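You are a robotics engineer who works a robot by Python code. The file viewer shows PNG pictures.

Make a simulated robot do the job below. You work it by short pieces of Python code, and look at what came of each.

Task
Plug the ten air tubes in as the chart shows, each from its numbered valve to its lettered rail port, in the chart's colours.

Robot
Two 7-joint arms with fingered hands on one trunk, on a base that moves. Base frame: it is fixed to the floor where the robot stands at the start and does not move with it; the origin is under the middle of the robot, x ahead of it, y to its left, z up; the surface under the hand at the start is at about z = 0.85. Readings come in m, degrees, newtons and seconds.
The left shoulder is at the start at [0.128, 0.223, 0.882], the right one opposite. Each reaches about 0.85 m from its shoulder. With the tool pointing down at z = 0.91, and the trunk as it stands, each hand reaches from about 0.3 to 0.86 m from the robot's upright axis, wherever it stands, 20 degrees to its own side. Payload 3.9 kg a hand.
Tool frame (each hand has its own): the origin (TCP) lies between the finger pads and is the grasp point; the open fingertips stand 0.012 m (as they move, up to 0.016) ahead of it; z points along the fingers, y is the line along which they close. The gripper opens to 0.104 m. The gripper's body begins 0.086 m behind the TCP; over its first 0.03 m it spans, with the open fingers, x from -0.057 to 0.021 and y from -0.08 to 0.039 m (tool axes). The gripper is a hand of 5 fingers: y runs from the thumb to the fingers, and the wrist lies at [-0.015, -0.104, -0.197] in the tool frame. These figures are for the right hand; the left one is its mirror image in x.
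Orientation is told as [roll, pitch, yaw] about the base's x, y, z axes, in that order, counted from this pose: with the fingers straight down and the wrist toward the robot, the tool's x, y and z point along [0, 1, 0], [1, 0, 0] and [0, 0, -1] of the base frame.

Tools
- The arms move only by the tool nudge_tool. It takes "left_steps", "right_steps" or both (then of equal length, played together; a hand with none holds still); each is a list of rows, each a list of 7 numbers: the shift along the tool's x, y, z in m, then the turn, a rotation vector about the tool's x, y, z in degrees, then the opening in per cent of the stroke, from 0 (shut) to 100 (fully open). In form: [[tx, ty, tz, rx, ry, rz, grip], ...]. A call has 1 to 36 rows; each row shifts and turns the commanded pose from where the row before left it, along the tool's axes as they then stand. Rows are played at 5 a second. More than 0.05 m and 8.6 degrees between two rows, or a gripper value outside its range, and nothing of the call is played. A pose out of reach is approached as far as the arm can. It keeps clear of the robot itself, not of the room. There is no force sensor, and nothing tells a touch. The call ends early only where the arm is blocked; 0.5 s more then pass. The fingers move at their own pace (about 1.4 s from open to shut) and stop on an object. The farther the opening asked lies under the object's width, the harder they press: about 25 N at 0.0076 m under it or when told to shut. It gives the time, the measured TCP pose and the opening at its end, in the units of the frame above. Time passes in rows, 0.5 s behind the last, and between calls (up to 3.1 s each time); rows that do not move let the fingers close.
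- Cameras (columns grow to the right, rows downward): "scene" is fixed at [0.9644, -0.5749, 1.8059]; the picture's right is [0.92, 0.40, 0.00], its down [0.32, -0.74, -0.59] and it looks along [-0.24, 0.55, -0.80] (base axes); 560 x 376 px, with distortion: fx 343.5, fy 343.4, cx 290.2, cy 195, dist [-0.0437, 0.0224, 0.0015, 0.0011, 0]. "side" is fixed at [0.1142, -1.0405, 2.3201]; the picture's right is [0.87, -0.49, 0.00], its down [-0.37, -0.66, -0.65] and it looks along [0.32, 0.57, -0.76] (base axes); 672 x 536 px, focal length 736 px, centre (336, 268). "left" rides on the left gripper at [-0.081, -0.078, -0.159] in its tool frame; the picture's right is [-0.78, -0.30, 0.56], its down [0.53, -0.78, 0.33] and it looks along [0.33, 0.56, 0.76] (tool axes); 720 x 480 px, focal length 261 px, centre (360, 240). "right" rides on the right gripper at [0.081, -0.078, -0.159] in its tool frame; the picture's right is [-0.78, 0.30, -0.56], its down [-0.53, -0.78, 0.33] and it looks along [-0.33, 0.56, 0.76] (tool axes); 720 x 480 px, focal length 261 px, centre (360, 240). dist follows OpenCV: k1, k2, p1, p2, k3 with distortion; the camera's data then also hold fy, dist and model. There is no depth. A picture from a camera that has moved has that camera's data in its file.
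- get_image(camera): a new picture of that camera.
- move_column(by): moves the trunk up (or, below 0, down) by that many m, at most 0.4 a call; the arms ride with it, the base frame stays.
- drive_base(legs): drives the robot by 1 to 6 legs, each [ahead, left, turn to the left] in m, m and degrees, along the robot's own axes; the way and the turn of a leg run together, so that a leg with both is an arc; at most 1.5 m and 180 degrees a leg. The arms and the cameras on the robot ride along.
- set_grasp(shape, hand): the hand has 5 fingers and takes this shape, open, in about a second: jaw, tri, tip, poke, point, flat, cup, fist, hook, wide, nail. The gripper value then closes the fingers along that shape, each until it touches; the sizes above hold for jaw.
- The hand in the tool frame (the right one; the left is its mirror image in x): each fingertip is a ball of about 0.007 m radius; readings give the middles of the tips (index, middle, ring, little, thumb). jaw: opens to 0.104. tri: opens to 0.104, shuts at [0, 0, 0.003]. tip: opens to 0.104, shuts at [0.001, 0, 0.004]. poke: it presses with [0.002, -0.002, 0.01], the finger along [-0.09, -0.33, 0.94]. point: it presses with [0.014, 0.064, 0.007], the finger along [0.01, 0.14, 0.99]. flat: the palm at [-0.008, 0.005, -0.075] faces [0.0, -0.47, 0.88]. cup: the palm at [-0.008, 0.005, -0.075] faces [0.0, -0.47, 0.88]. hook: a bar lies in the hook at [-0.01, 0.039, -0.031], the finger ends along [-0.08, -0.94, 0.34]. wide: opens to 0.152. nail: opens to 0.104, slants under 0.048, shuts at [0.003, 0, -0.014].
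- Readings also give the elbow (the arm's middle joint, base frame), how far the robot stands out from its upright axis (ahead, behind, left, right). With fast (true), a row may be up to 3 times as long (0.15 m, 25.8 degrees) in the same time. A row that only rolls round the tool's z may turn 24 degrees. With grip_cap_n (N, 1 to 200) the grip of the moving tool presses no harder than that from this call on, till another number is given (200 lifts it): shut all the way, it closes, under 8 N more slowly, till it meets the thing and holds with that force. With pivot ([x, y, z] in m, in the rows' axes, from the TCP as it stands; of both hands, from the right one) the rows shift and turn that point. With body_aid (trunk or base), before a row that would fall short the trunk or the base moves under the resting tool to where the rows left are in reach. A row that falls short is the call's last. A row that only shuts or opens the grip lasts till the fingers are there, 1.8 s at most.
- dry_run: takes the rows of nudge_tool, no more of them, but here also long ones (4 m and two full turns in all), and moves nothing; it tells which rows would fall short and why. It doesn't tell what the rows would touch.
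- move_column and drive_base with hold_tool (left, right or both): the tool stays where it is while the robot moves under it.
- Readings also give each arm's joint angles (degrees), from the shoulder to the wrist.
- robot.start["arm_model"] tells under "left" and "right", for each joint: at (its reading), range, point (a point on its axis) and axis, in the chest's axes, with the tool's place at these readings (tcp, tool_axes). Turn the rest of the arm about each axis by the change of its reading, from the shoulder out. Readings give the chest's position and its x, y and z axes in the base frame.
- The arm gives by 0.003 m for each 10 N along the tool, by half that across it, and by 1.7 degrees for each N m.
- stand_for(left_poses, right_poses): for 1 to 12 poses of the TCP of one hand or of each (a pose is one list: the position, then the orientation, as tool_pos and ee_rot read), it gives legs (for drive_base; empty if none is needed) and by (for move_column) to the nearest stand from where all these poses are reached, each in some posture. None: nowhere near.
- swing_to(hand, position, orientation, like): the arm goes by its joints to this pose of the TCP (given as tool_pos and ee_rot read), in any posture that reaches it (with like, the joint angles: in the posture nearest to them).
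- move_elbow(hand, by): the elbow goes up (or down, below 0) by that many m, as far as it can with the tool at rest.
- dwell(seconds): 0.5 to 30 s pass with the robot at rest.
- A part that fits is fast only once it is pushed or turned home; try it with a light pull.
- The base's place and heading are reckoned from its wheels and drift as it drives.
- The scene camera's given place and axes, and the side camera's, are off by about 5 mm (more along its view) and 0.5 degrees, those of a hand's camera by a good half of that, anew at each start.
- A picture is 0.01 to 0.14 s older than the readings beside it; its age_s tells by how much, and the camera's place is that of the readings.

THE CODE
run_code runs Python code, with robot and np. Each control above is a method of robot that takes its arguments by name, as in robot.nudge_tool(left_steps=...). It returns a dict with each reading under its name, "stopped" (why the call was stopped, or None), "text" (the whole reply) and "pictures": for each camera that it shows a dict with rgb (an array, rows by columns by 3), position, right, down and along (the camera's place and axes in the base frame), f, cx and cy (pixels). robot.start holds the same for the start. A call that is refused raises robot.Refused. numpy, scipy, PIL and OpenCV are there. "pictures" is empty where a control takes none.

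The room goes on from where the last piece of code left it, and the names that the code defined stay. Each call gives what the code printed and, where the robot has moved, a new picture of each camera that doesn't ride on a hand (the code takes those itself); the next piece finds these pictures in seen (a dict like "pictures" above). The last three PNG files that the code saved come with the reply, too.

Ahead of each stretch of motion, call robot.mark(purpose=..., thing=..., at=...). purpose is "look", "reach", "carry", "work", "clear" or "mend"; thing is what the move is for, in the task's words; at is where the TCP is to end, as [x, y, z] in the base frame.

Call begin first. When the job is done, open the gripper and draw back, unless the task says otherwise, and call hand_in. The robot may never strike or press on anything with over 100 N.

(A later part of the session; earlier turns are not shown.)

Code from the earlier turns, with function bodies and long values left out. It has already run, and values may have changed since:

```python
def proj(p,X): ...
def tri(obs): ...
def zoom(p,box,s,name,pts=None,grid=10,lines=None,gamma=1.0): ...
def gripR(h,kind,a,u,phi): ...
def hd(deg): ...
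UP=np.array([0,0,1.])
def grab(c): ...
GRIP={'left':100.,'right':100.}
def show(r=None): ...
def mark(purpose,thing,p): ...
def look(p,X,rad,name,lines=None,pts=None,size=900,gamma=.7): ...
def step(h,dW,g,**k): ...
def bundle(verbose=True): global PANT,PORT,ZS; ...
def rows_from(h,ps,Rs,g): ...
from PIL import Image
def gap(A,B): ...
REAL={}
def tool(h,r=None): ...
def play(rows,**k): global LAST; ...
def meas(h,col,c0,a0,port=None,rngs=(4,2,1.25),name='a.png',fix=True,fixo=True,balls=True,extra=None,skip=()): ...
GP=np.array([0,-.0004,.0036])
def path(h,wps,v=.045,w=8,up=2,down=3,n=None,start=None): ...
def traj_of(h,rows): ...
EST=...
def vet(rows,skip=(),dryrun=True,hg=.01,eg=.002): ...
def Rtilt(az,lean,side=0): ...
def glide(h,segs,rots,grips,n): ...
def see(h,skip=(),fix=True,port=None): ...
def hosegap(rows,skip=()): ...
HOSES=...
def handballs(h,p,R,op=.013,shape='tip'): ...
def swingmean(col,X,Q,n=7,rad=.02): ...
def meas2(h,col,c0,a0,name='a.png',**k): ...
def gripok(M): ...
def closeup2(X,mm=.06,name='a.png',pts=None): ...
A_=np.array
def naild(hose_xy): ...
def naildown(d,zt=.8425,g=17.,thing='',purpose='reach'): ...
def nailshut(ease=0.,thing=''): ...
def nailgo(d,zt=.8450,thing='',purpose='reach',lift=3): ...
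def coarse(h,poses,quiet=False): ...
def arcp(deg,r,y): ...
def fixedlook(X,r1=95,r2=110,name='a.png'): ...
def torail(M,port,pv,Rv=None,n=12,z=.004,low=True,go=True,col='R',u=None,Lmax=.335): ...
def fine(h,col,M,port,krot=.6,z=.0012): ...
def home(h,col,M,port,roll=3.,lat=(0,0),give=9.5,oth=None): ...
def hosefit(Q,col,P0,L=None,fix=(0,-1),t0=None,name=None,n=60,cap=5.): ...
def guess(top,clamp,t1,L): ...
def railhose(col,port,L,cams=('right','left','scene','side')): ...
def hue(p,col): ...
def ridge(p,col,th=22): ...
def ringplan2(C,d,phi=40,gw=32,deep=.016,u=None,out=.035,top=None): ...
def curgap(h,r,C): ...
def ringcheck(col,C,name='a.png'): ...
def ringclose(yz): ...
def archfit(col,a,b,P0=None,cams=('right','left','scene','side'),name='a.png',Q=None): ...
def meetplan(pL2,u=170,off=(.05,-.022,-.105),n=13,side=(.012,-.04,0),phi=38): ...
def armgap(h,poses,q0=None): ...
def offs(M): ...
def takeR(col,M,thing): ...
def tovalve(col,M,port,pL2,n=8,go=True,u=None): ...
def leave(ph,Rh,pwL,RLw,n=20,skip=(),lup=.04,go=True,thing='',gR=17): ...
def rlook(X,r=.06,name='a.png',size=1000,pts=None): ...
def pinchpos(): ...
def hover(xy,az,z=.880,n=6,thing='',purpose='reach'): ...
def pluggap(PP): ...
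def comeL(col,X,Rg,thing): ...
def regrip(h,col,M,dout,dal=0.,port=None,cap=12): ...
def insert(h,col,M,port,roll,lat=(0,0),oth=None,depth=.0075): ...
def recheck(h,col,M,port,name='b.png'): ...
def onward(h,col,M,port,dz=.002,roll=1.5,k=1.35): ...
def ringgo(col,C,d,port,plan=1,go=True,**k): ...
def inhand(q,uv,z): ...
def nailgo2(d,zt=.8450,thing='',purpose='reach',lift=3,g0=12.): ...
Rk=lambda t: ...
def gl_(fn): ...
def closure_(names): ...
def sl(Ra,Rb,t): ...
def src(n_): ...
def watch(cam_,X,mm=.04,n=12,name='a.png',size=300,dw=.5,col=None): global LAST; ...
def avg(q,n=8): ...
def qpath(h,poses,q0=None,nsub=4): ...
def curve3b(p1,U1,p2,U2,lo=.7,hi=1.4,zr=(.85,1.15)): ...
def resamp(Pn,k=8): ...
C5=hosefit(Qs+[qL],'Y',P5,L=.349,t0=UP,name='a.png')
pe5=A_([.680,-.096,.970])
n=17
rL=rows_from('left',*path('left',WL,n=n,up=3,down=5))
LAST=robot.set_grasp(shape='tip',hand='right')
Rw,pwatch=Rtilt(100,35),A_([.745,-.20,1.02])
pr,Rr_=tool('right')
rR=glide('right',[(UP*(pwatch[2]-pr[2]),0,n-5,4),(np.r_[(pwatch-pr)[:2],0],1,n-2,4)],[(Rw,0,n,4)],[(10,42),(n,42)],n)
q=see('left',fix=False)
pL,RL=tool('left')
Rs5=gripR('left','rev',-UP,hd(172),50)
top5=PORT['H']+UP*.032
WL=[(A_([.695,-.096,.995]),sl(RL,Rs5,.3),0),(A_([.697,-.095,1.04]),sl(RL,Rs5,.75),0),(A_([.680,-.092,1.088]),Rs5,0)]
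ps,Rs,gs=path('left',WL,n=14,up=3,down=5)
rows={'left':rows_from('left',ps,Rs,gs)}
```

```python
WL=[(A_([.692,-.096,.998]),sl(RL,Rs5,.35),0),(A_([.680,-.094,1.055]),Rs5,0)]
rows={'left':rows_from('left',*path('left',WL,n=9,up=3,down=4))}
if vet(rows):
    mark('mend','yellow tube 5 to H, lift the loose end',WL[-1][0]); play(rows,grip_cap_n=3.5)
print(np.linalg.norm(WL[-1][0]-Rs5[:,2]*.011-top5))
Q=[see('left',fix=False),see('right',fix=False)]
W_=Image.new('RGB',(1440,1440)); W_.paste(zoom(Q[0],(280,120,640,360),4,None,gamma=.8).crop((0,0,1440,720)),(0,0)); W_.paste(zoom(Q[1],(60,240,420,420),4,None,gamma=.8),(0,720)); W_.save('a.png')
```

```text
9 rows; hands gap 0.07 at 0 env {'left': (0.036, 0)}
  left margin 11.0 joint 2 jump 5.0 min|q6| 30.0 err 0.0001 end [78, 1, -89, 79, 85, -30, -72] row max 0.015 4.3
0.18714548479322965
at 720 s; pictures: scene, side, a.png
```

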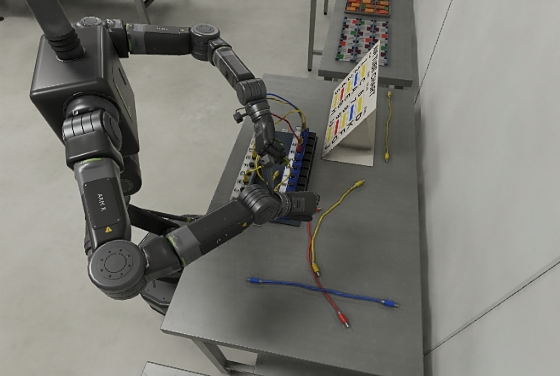

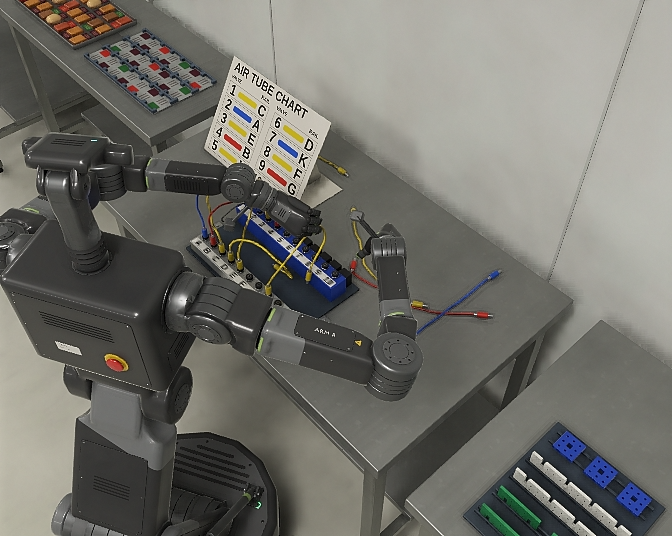

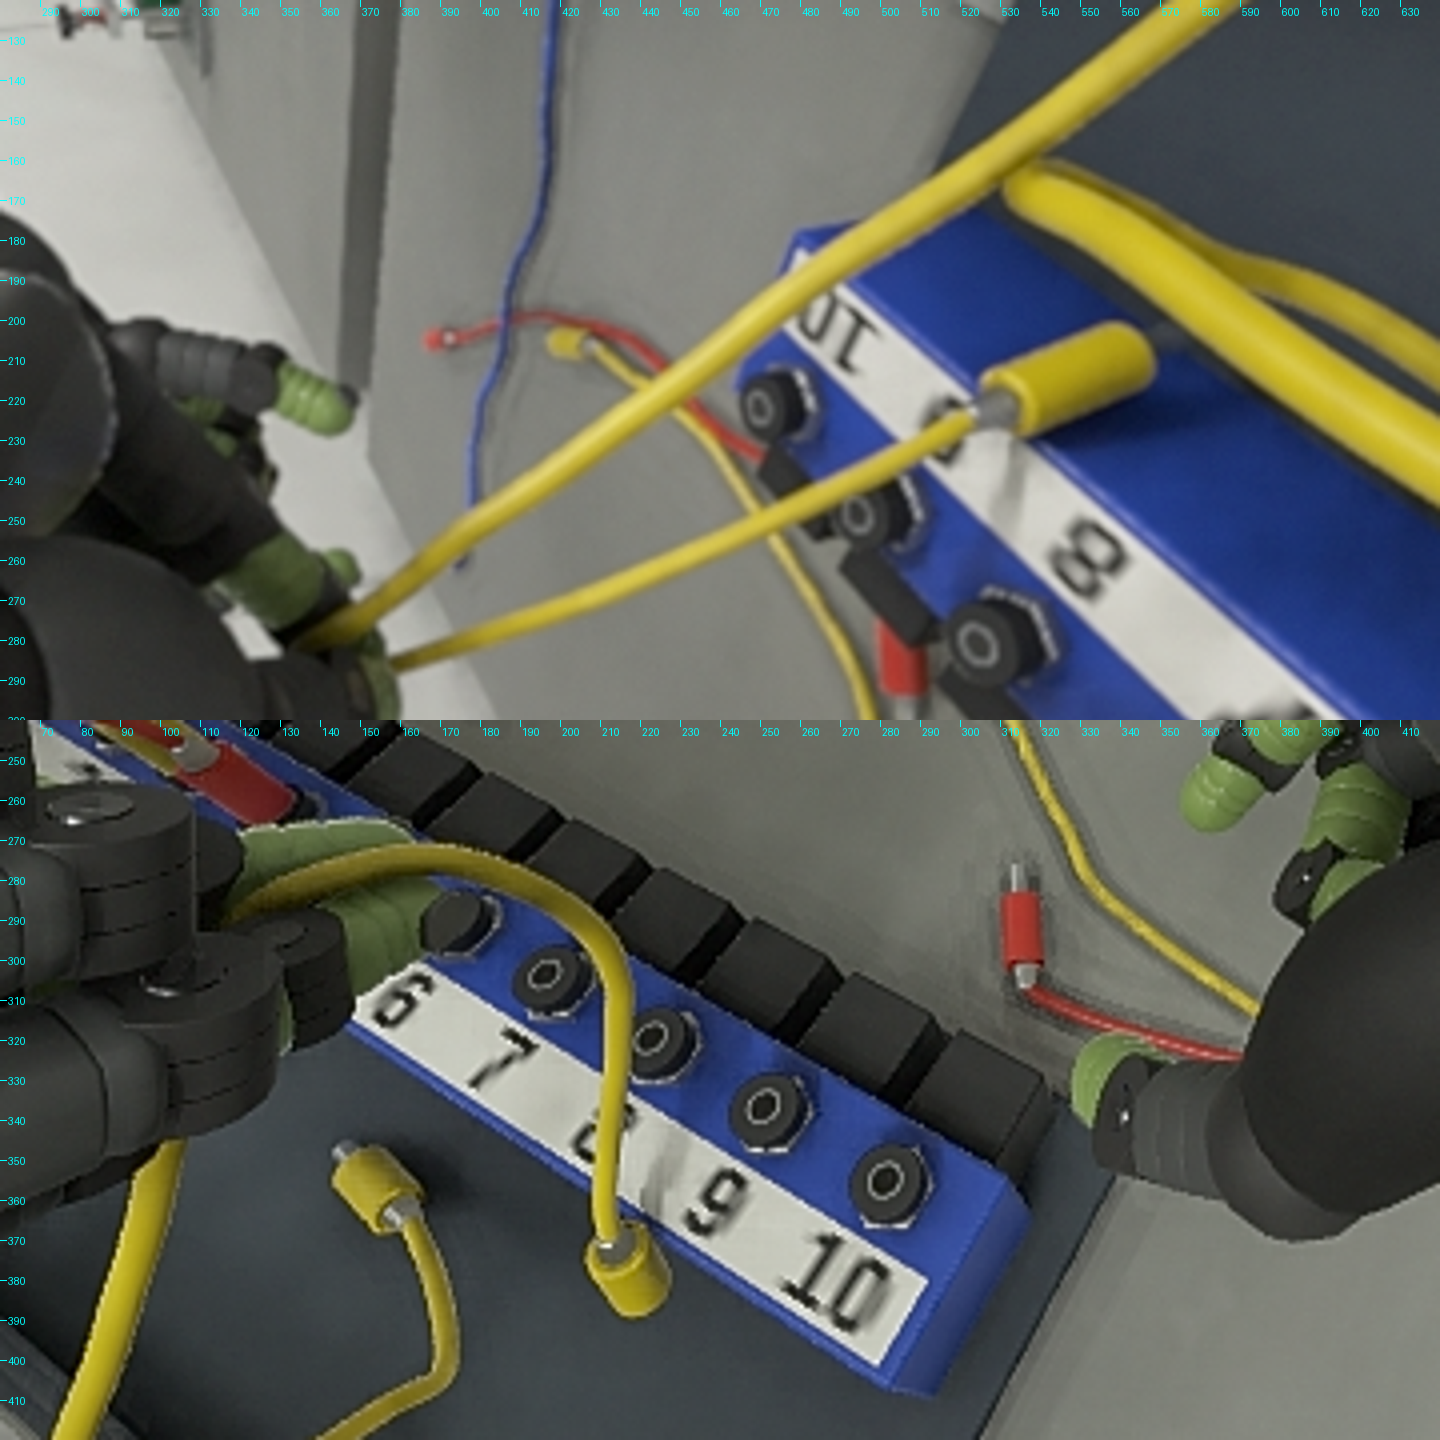

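```python
pe_=A_([.676,-.092,1.092]); print(np.linalg.norm(pe_-Rs5[:,2]*.011-top5))
rows={'left':glide('left',[(pe_-tool('left')[0],0,7,2.5)],[],[(7,0)],7)}
if vet(rows):
    mark('mend','yellow tube 5 to H, lift the loose end',pe_); play(rows,grip_cap_n=3.5)
print(LAST['left_opening'],np.array(LAST['left_fingertips'])[[0,4]].tolist())
Q=[see('left',fix=False),see('right',fix=False)]
W_=Image.new('RGB',(1440,1440)); W_.paste(zoom(Q[0],(300,60,720,330),3.4,None,gamma=.8).crop((0,0,1440,900)),(0,0)); W_.paste(zoom(Q[1],(0,180,480,360),3,None,gamma=.8),(0,900)); W_.save('a.png')
```

```text
0.21145590549733154
7 rows; hands gap 0.09 at 0 env {'left': (0.122, 0)}
  left margin 24.0 joint 2 jump 1.0 min|q6| 30.0 err 0.0001 end [82, 2, -87, 81, 87, -32, -69] row max 0.008 0.0
0.0002 [[-0.0013, 0.0035, 0.0037], [-0.0023, -0.0063, 0.0037]]
at 722 s; pictures: scene, side, a.png
```

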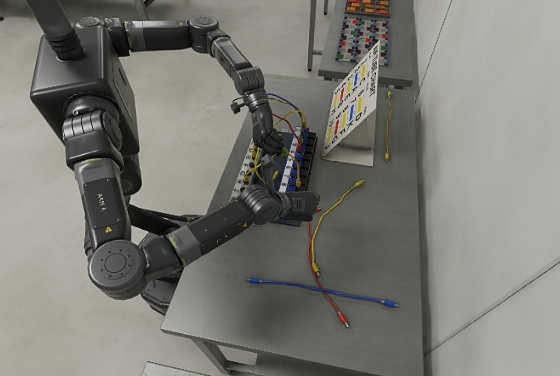

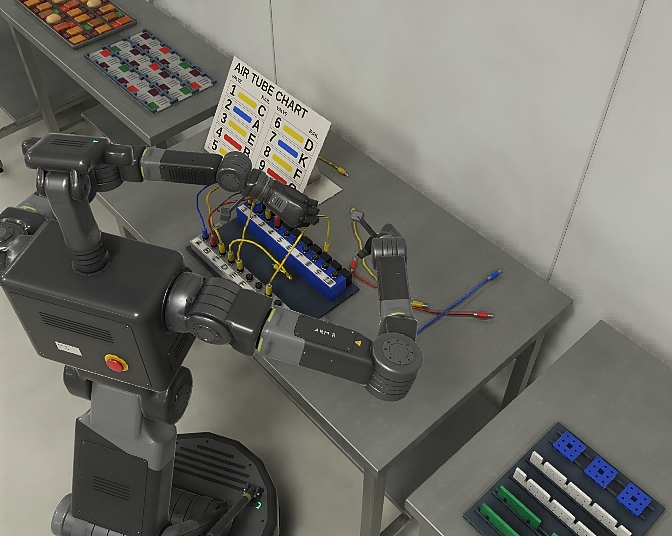

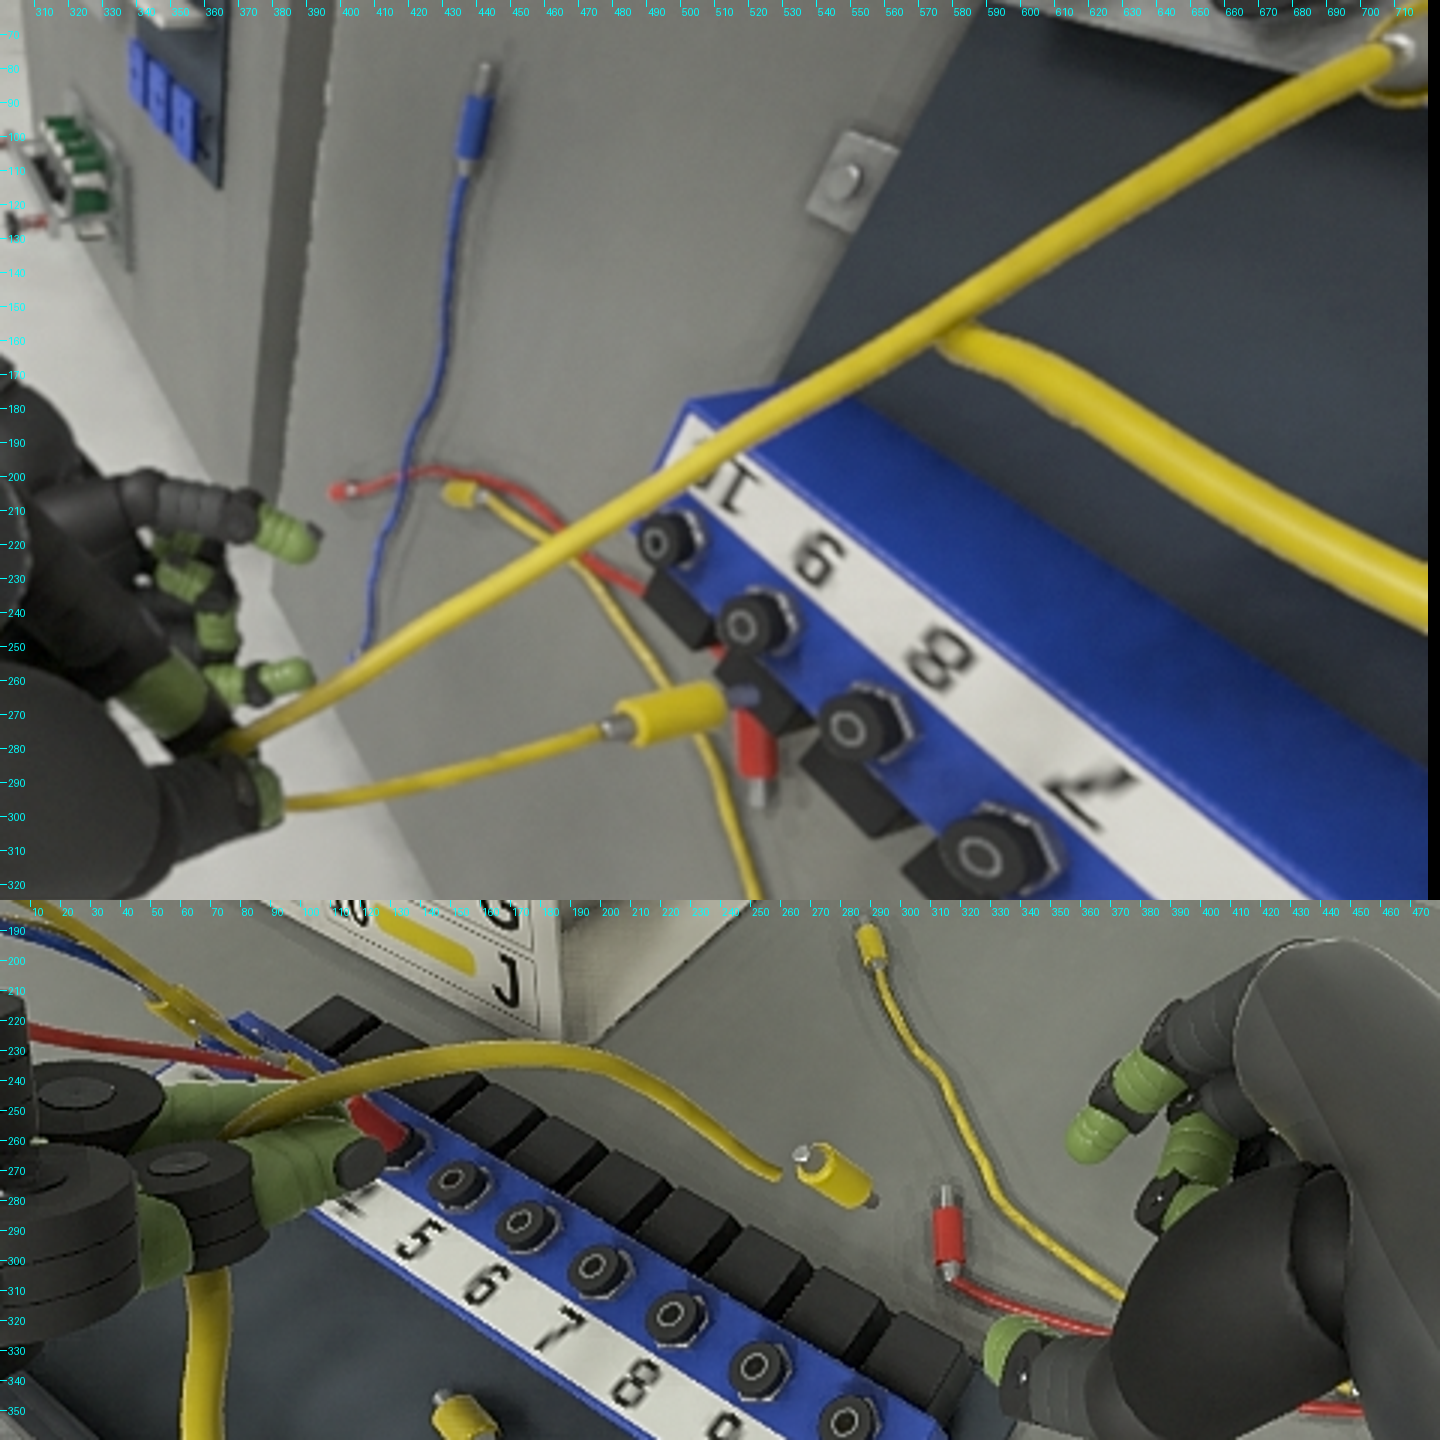

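```python
Q=[see('left',fix=True),see('right',fix=True)]
X,res=tri([(Q[0],A_([496,269.])),(Q[1],A_([276,271.]))]); print(X,res)
X,r=swingmean('Y',X,Q,rad=.035,n=7); print(X-tool('left')[0])
pL2=A_([.650,.020,1.080]); off=X-tool('left')[0]
del HOSES['5']
rows,XP,pw=meetplan(pL2,u=172,off=off+A_([-.002,0,-.003]),phi=42,side=(0,0,0),n=13); print(vet(rows),hosegap(rows),XP,pw)
Tj=traj_of('left',rows['left']); print([round(float(np.linalg.norm(p_-R_[:,2]*.011-top5)),3) for p_,R_ in zip(*Tj)])
TjR=traj_of('right',rows['right']); print([round(float(gap(handballs('right',pr_,R_,.044),np.array([[*(pl_+off),.02]]))),3) for pl_,pr_,R_ in zip(Tj[0],*TjR)])
```

```text
[ 0.7464 -0.1034  0.934 ] [-4.4288 14.5406  2.8084 14.9149]
rest [ 0.7419 -0.1065  0.9554] res [-0.1  0.2  0.   0.2] swing mm [[5.0, 7.1], [6.3, 4.5]] [7, 7]
[ 0.0674 -0.0152 -0.1323]
13 rows; hands gap 0.1 at 9 env {'left': (0.126, 8), 'right': (0.044, 12)}
  left margin 25.0 joint 2 jump 3.0 min|q6| 32.0 err 0.0001 end [81, 15, -83, 84, 102, -43, -83] row max 0.024 1.6
  right margin 36.0 joint 4 jump 5.0 min|q6| 34.0 err 0.0001 end [16, 49, -22, 103, 56, -34, 61] row max 0.027 2.5
  hoses {'left': (0.037, 8, '3'), 'right': (0.096, 12, '6')}
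True 0.037 [0.7154 0.0048 0.9447] [ 0.7241 -0.0424  0.9783]
[0.206, 0.204, 0.202, 0.2, 0.2, 0.202, 0.205, 0.207, 0.208, 0.208, 0.208, 0.208, 0.208]
[0.083, 0.084, 0.085, 0.085, 0.085, 0.078, 0.068, 0.057, 0.045, 0.037, 0.033, 0.032, 0.032]
at 730 s; pictures: scene, side
```

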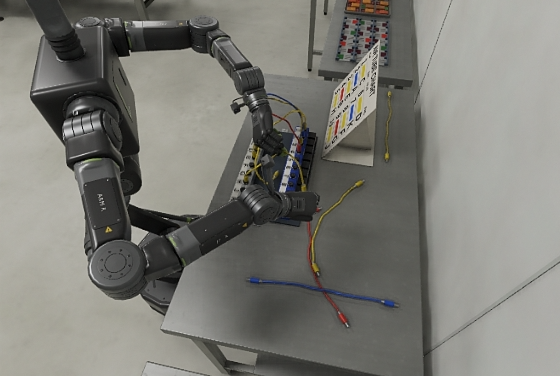

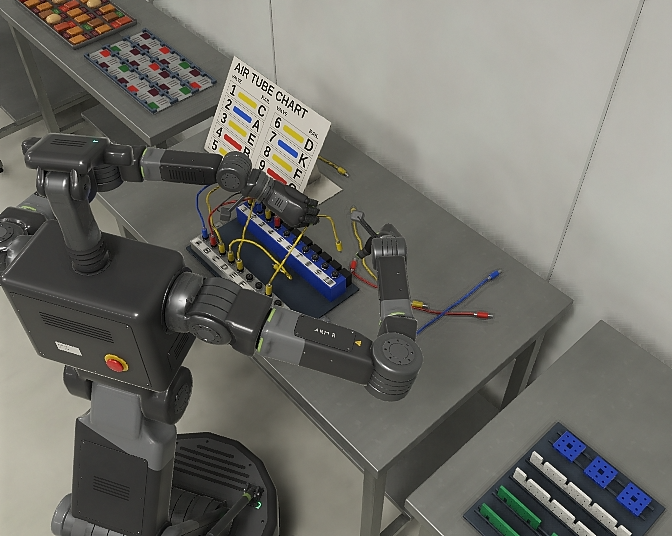

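```python
pL2=A_([.642,.016,1.088])
rows,XP,pw=meetplan(pL2,u=174,off=off+A_([-.002,.003,-.002]),phi=44,side=(0,0,0),n=14)
Tj=traj_of('left',rows['left']); print(max(round(float(np.linalg.norm(p_-R_[:,2]*.011-top5)),3) for p_,R_ in zip(*Tj)))
if vet(rows) and hosegap(rows)>.01:
    mark('mend','yellow tube, free plug back toward valve 5',pL2); play(rows,grip_cap_n=5); EST['left']=EST['right']=None; show()
Q=closeup2(XP,mm=.07)
```

```text
0.208
14 rows; hands gap 0.098 at 10 env {'left': (0.137, 8), 'right': (0.054, 13)}
  left margin 25.0 joint 2 jump 3.0 min|q6| 32.0 err 0.0001 end [82, 17, -85, 89, 98, -39, -76] row max 0.024 1.3
  right margin 35.0 joint 4 jump 4.0 min|q6| 35.0 err 0.0001 end [15, 50, -22, 105, 55, -35, 64] row max 0.023 2.2
  hoses {'left': (0.043, 8, '3'), 'right': (0.091, 13, '6')}
left: p [0.6409 0.0117 1.0891] open 0.0002 q [82.2, 17.0, -84.7, 90.3, 96.1, -38.7, -74.6] elbow [0.29  0.322 1.228]
right: p [ 0.7164 -0.0422  0.9871] open 0.0442 q [14.1, 49.9, -21.1, 105.5, 55.0, -34.9, 63.6] elbow [ 0.457 -0.467  1.067]
t 734.4 stopped None chest z 1.2694
at 735 s; pictures: scene, side, a.png
```

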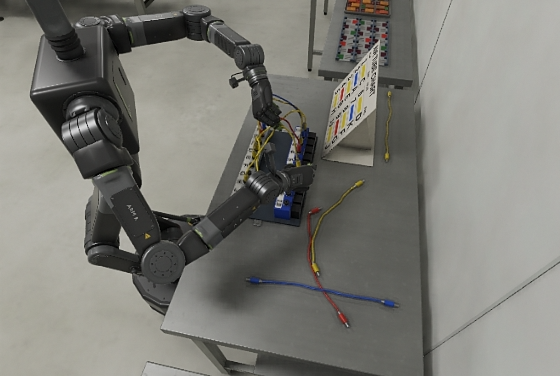

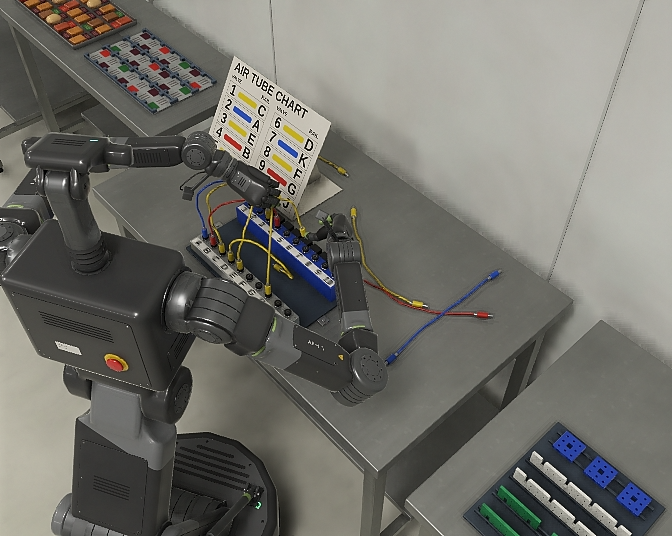

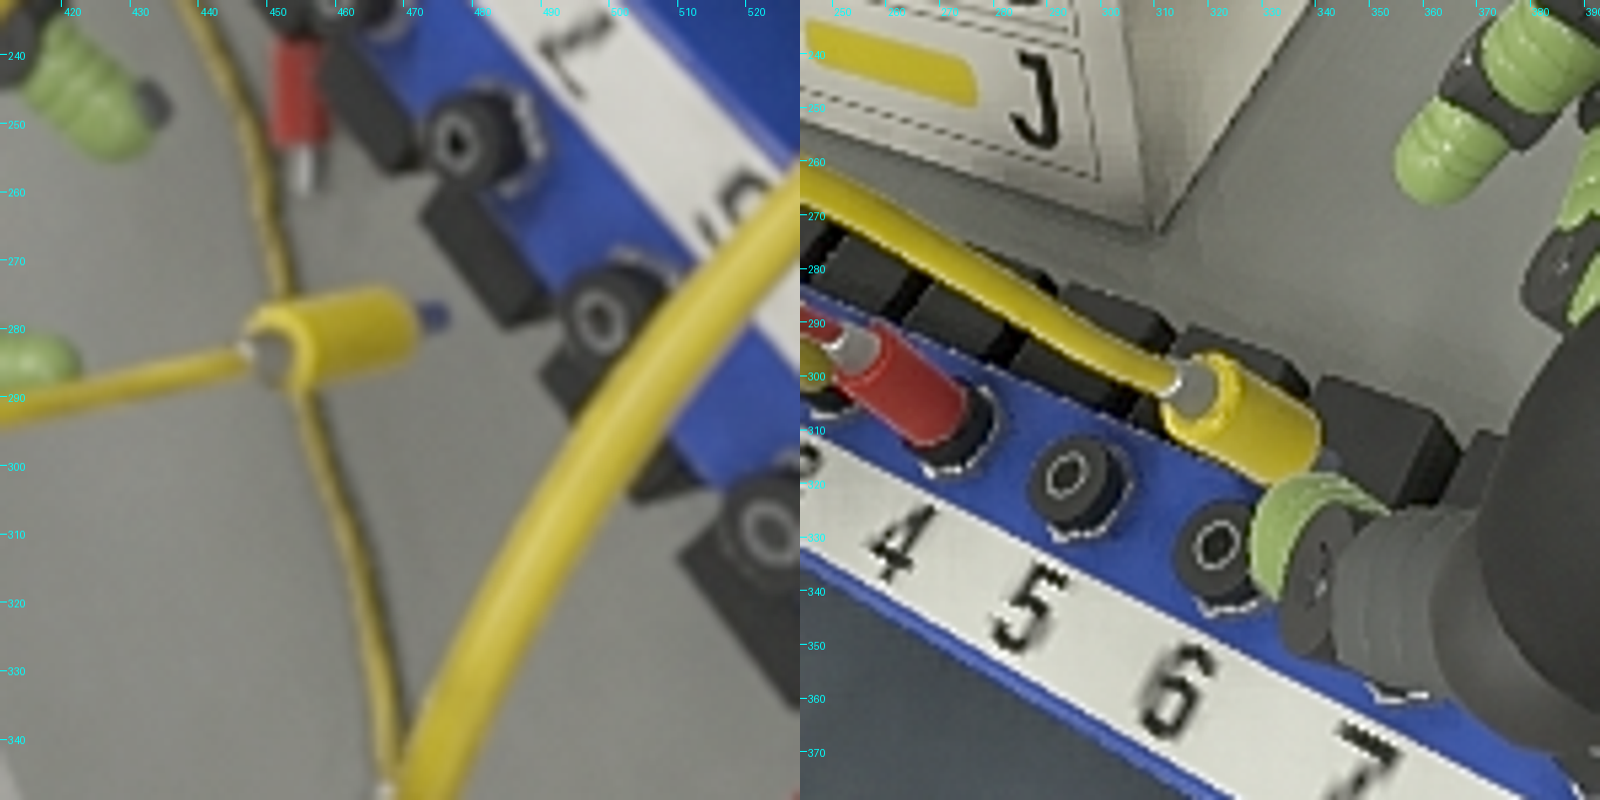

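```python
Q=[see('left',fix=True),see('right',fix=True)]
X,res=tri([(Q[0],A_([460,281.])),(Q[1],A_([327,308.]))]); print(X,res)
M=meas('right','Y',X,A_([.15,-.05,-1.]),rngs=(6,3,2,1.25),name=None); M=meas('right','Y',M['c'],M['a'],name='a.png')
```

```text
[ 0.706  -0.0093  0.958 ] [ 0.0482 -0.1005 -0.0224 -0.0812]
fit [ 0.7054 -0.0095  0.9587] [ 0.164 -0.091 -0.982] [[64, 7, 14], [48, 15, 11]] [[0.05, -0.05, -0.07], [-0.11, 0.04, -0.19]]
right in hand: c [-3.2 -5.4 45.7] a [-0.873  0.149  0.465] phi 61.9 | outward 35.6 along 21.6
cams [(13, [2.7, 0.8, 1.3]), (20, [0.9, -0.9, 0.1])] open 0.0442
fit [ 0.7054 -0.0095  0.9587] [ 0.164 -0.09  -0.982] [[64, 7, 14], [48, 15, 11]] [[0.05, -0.04, -0.1], [-0.13, 0.03, -0.2]]
right in hand: c [-3.2 -5.4 45.7] a [-0.872  0.148  0.466] phi 61.9 | outward 35.6 along 21.7
cams [(13, [2.7, 0.8, 1.3]), (20, [0.9, -0.9, 0.1])] open 0.0442
at 735 s; pictures: a.png
```

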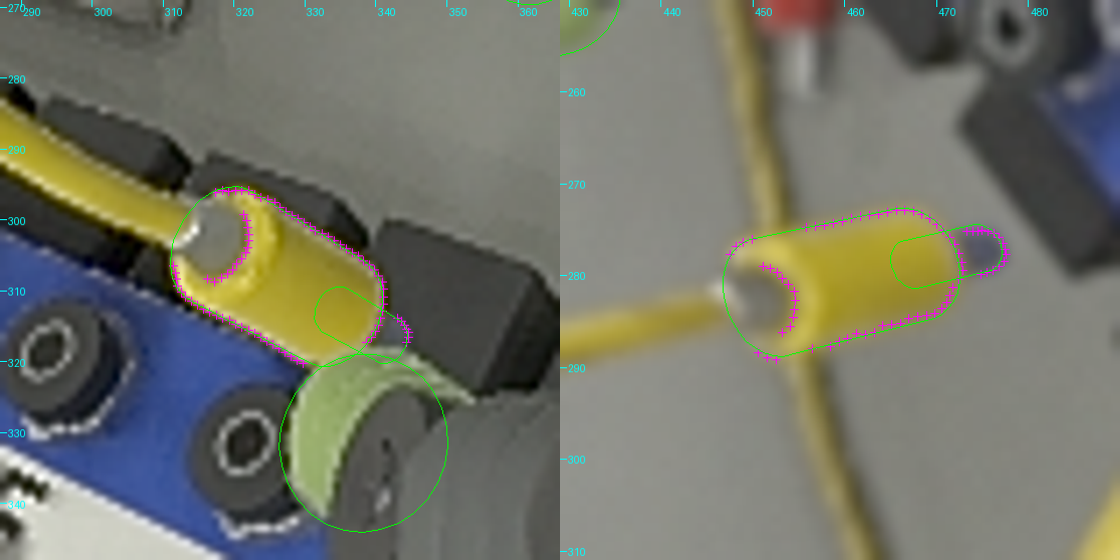

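```python
mk0=mark
def mark_mend(purpose,thing,at): return mk0('mend',thing,at)
mark=mark_mend
try: M=takeR('Y',M,'yellow tube, plug for valve 5 again')
finally: mark=mk0
```

```text
7 rows; hands gap 0.046 at 4 env {'right': (0.027, 4)}
  right margin 37.0 joint 4 jump 8.0 min|q6| 35.0 err 0.0001 end [13, 41, -23, 106, 34, -37, 66] row max 0.015 3.9
  hoses {'right': (0.074, 4, '6')}
fit [ 0.7059 -0.0044  0.9604] [ 0.154 -0.073 -0.985] [[50, 0, 0], [54, 17, 11]] [[-0.31, None, None], [-0.41, -0.12, 0.03]]
right in hand: c [3.6 0.4 7.2] a [-0.808 -0.01   0.588] phi 54.0 | outward 5.1 along -0.8
cams [(11, [2.5, 0.9, 1.2]), (20, [1.0, -0.9, 0.2])] open 0.0196
not closed
at 738 s; pictures: scene, side, a.png
```

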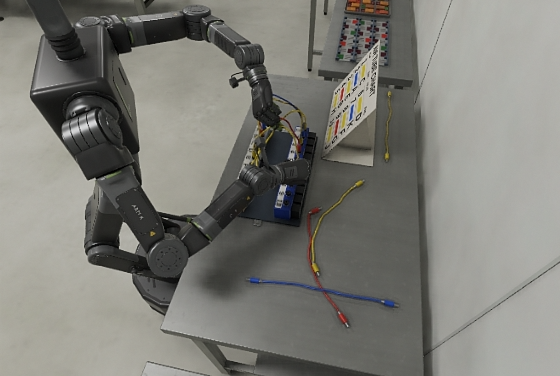

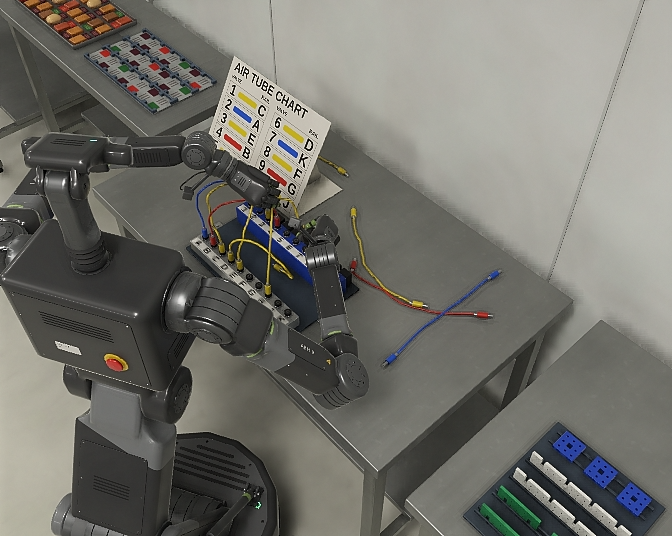

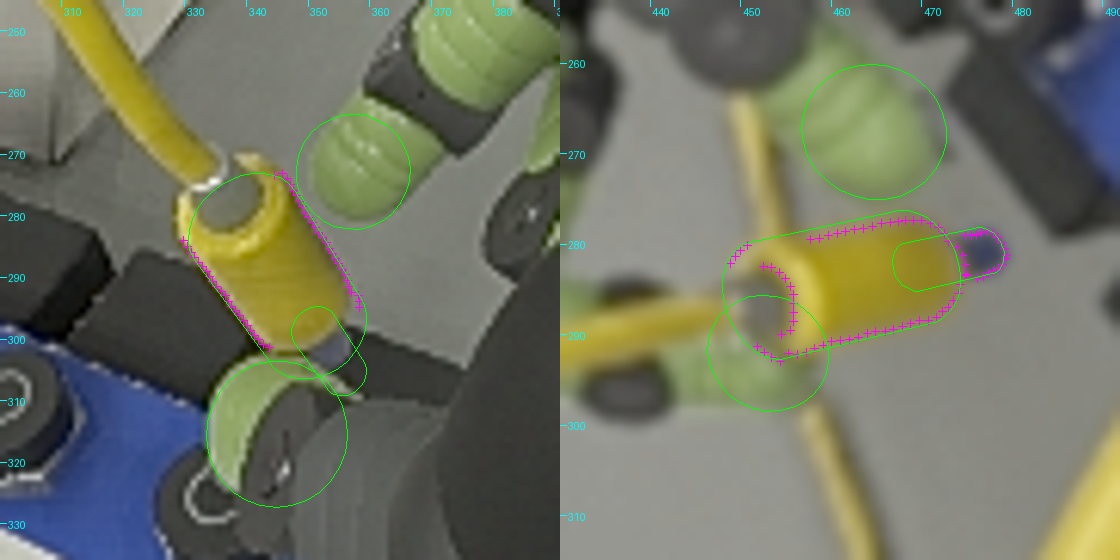

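```python
Q=[see('left',fix=False),see('right',fix=True)]
X,r=swingmean('Y',M['c'],Q,rad=.018,n=7)
M=meas2('right','Y',X,M['a'])
```

```text
rest [ 0.7065 -0.0023  0.9559] res [ 0.6 -1.  -0.1 -0.8] swing mm [[0.1, 0.0], [0.0, 0.1]] [7, 7]
fit [ 0.7069 -0.0017  0.9598] [ 0.163 -0.056 -0.985] [[65, 0, 16], [51, 17, 11]] [[0.01, None, -0.03], [-0.47, -0.14, -0.41]]
right in hand: c [4.6 1.8 9.7] a [-0.8    0.001  0.6  ] phi 53.1 | outward 7.6 along -0.0
cams [(11, [2.5, 1.0, 1.2]), (20, [1.0, -0.9, 0.2])] open 0.0196
fit [ 0.7069 -0.0031  0.9596] [ 0.164 -0.069 -0.984] [[64, 0, 15], [53, 16, 11]] [[-0.03, None, -0.06], [-0.55, -0.05, -0.12]]
moved [ 0.  -1.5 -0.1]
right in hand: c [4.  1.6 9.2] a [-0.804  0.001  0.595] phi 53.5 | outward 6.9 along 0.0
at 741 s; pictures: scene, side, a.png
```

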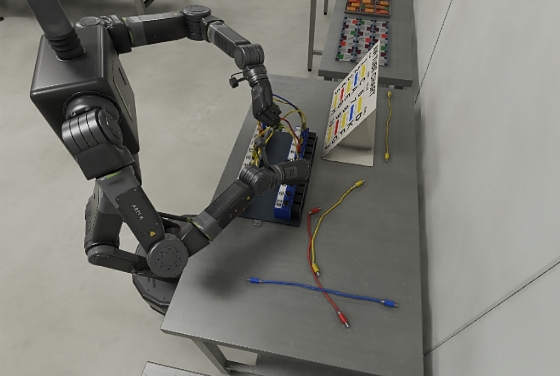

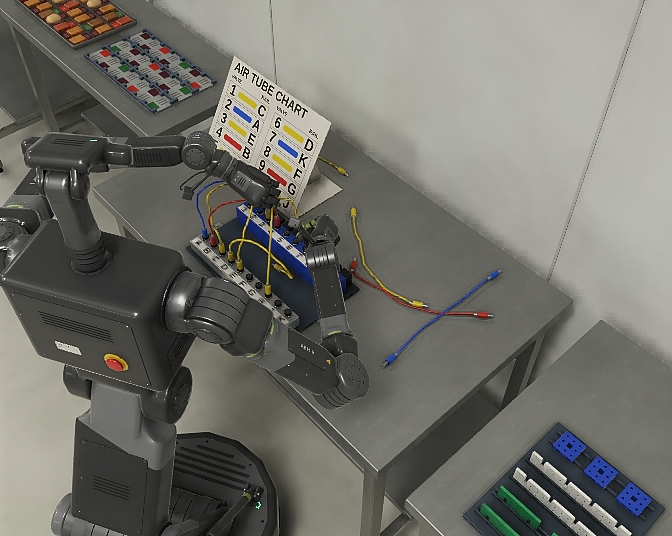

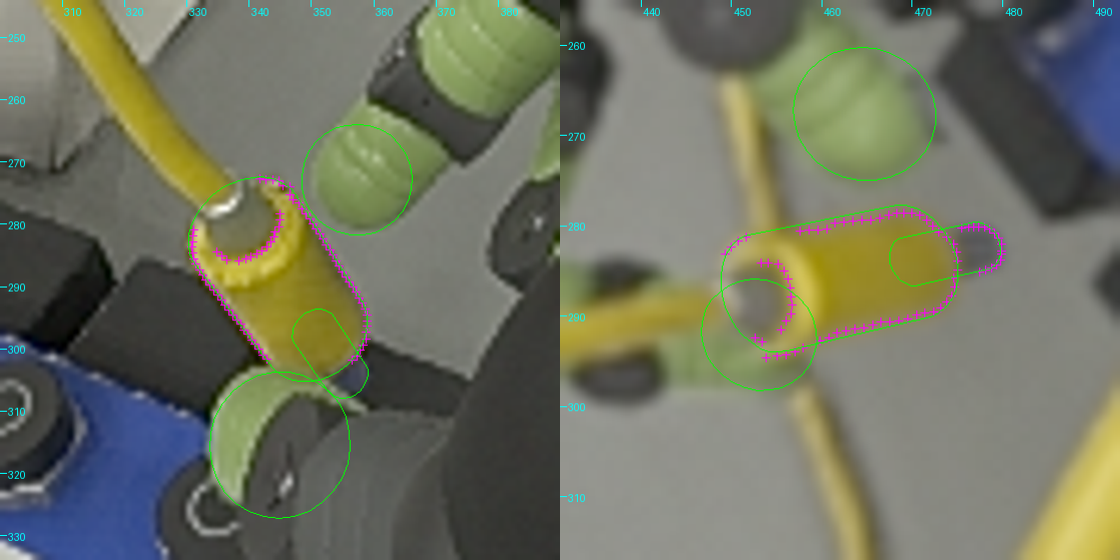

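```python
LAST=robot.dwell(seconds=2.5); Ms=[]
for i in range(2):
    M=meas('right','Y',M['c'],M['a'],name='a.png',rngs=(5,3,2,1.25)); Ms.append(M['c']); print(LAST['t'])
    if i==0: LAST=robot.dwell(seconds=.5)
```

```text
fit [ 0.7074 -0.002   0.9599] [ 0.171 -0.063 -0.983] [[67, 3, 17], [50, 16, 11]] [[-0.03, 0.05, -0.02], [-0.54, -0.11, -0.27]]
right in hand: c [4.3 2.2 9.3] a [-0.805  0.008  0.594] phi 53.6 | outward 7.1 along -0.1
cams [(11, [2.5, 1.0, 1.2]), (20, [1.0, -0.9, 0.2])] open 0.0195
743.1
fit [ 0.7071 -0.0021  0.9597] [ 0.164 -0.063 -0.984] [[65, 0, 17], [52, 16, 11]] [[-0.0, None, 0.03], [-0.48, -0.12, -0.33]]
right in hand: c [4.2 1.9 9.4] a [-0.804  0.001  0.594] phi 53.5 | outward 7.2 along 0.1
cams [(11, [2.5, 1.0, 1.2]), (20, [1.0, -0.9, 0.2])] open 0.0195
743.6
at 744 s; pictures: scene, side, a.png
```

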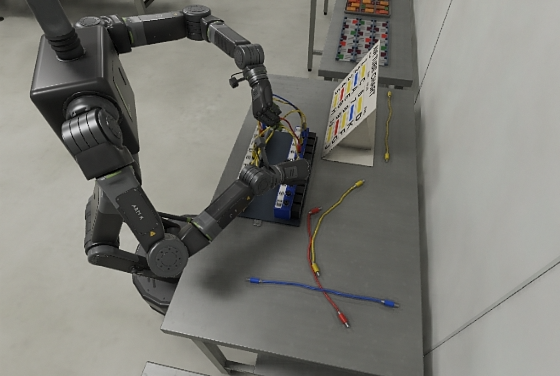

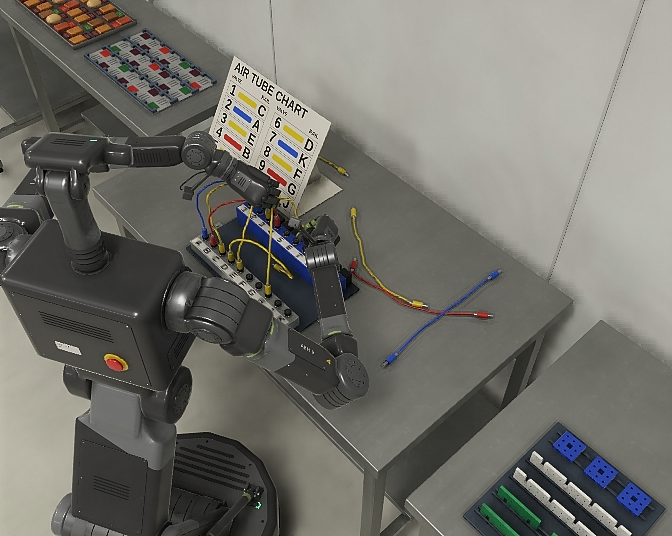

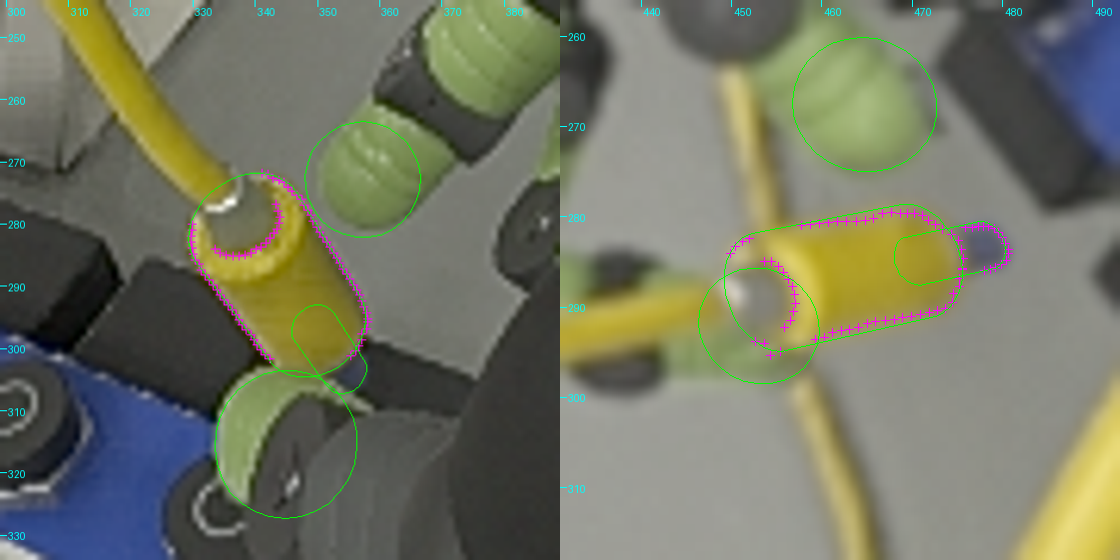

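```python
def close_on2(h,col,M,out0=0.,al0=.001,name='b.png'):
    pt,Rt=M['pose']; nn=np.cross(M['a'],Rt[:,1]); nn/=np.linalg.norm(nn); nn*=np.sign(nn@Rt[:,2]); v_=M['c']-(pt+Rt@GP)
    dW=nn*(v_@nn-out0)+M['a']*(v_@M['a']-al0)+Rt[:,1]*(v_@Rt[:,1]-.0006)*.8; g=GRIP[h]; print('shift',(dW*1e3).round(1))
    play({h:[step(h,dW*.45,g),step(h,dW*.45,g),step(h,dW*.1,g),step(h,(0,0,0),g),step(h,(0,0,0),0)]},grip_cap_n=12)
    M2=meas(h,col,M['c'],M['a'],name=name); print('plug moved',((M2['c']-M['c'])*1e3).round(1)); return M2
M=close_on2('right','Y',M,out0=-.0006); print(gripok(M))
```

```text
shift [-0.1  7.9  0.4]
fit [ 0.7063 -0.0027  0.96  ] [ 0.169 -0.053 -0.984] [[39, 0, 17], [35, 17, 6]] [[-0.09, None, 0.02], [-0.22, -0.06, -0.25]]
right in hand: c [-0.5 -0.5  2.8] a [-0.799  0.01   0.601] phi 53.0 | outward -1.0 along -0.1
cams [(12, [3.2, -0.3, 1.6]), (19, [1.0, -0.9, 0.2])] open 0.0107
plug moved [-0.8 -0.6  0.3]
True
at 746 s; pictures: scene, side, b.png
```

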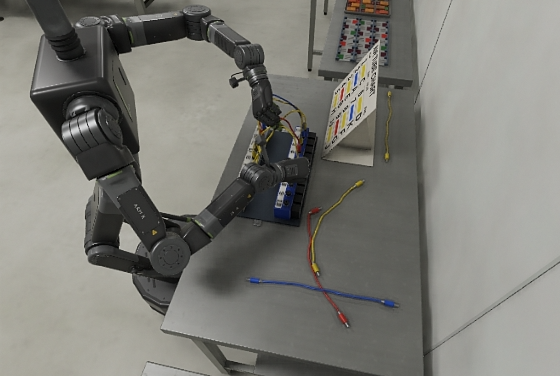

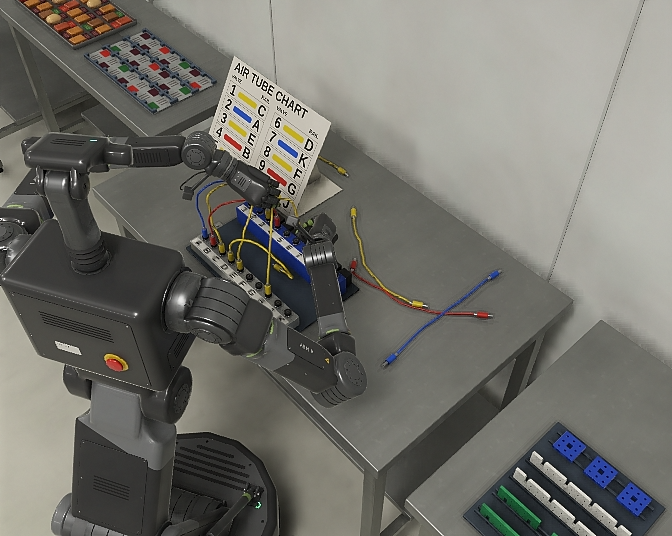

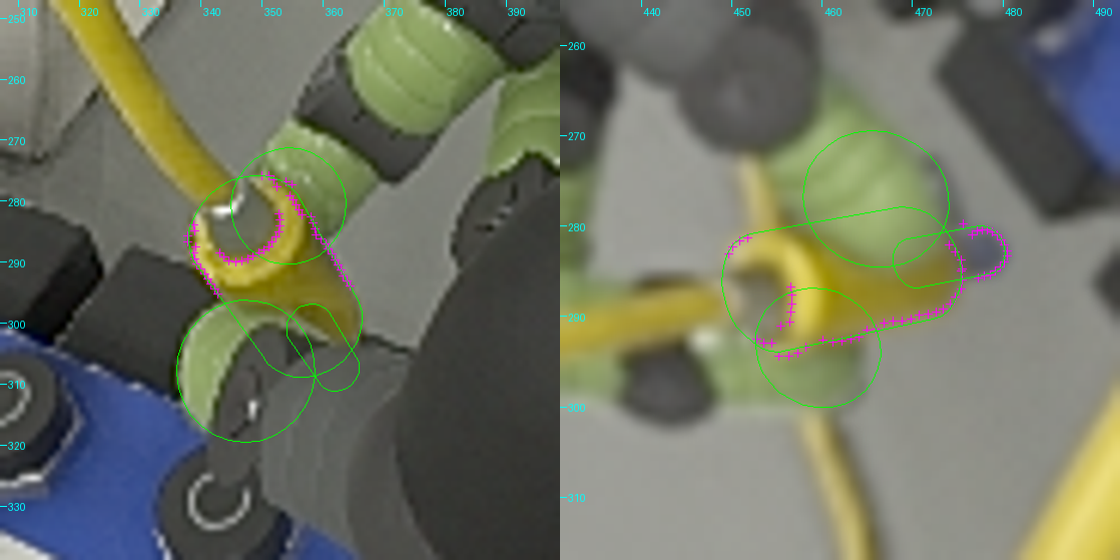

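```python
def refit(k,col,Q,name=None):
    P0,_=resamp(HOSES[k][np.r_[0:len(HOSES[k]):4,len(HOSES[k])-1][:-1] if (len(HOSES[k])-1)%4==0 else np.r_[0:len(HOSES[k]):4,len(HOSES[k])-1]],7)
    return hosefit(Q,col,P0,L=.349,t0=UP,name=name)
Q4=[see('right',fix=False),see('left',fix=False),grab('scene'),grab('side')]
H3=refit('3','Y',Q4,'a.png'); H4=refit('4','R',Q4,'b.png'); print(np.abs(H3-HOSES['3']).max(0),np.abs(H4-HOSES['4']).max(0)); HOSES['3'],HOSES['4']=H3,H4
def viewgap(pL_,RL_,port,skip=()):
    q0=Q4[1]; p0,R0=Q4pose; q_=dict(q0); T_=RL_@R0.T; q_['position']=pL_+T_@(q0['position']-p0)
    for k_ in('right','down','along'): q_[k_]=T_@q0[k_]
    ax=PORT[port]+np.outer(np.linspace(-.003,.04,8),UP); uv=proj(q_,ax); dp=np.linalg.norm(ax-q_['position'],axis=1).min(); out=[]
    for k_,H in HOSES.items():
        if k_ in skip: continue
        dh=np.linalg.norm(H-q_['position'],axis=1); m_=(dh<dp)&((H-q_['position'])@q_['along']>.02)
        if m_.any(): out.append((round(float((np.linalg.norm(proj(q_,H[m_])[:,None]-uv[None],axis=2).min(1)-261*.0025/dh[m_]-8).min()),0),k_))
    return min(out) if out else (99,'')
Q4pose=REAL['left']
for dz in (1.088,1.075,1.062):
    for xy in ((.642,.016),(.652,.022),(.661,.031)):
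        print(dz,xy,round(float(np.linalg.norm(A_([*xy,dz])+[-.007,0,.008]-top5)),3),[viewgap(A_([*xy,dz]),gripR('left','rev',-UP,hd(u_),ph_),'5') for u_,ph_ in ((170,38),(178,38),(174,44),(182,44))])
```

```text
length 0.349 seen [31, 54, 39, 25]
length 0.346 seen [28, 39, 28, 37]
[0.019  0.0131 0.0103] [0.003  0.0147 0.0061]
1.088 (0.642, 0.016) 0.208 [(-6.0, '3'), (-10.0, '3'), (-3.0, '3'), (-11.0, '3')]
1.088 (0.652, 0.022) 0.215 [(-4.0, '3'), (-10.0, '3'), (-1.0, '3'), (-10.0, '3')]
1.088 (0.661, 0.031) 0.224 [(-12.0, '4'), (-9.0, '3'), (4.0, '3'), (-8.0, '3')]
1.075 (0.642, 0.016) 0.198 [(-1.0, '3'), (-12.0, '3'), (1.0, '3'), (-10.0, '3')]
1.075 (0.652, 0.022) 0.206 [(3.0, '3'), (-12.0, '3'), (5.0, '3'), (-10.0, '3')]
1.075 (0.661, 0.031) 0.215 [(-12.0, '4'), (-6.0, '3'), (11.0, '3'), (-7.0, '3')]
1.062 (0.642, 0.016) 0.188 [(5.0, '3'), (-9.0, '3'), (7.0, '3'), (-12.0, '3')]
1.062 (0.652, 0.022) 0.196 [(7.0, '4'), (-5.0, '3'), (11.0, '3'), (-6.0, '3')]
1.062 (0.661, 0.031) 0.206 [(-12.0, '4'), (-1.0, '3'), (17.0, '3'), (-0.0, '3')]
at 746 s; pictures: a.png, b.png
```

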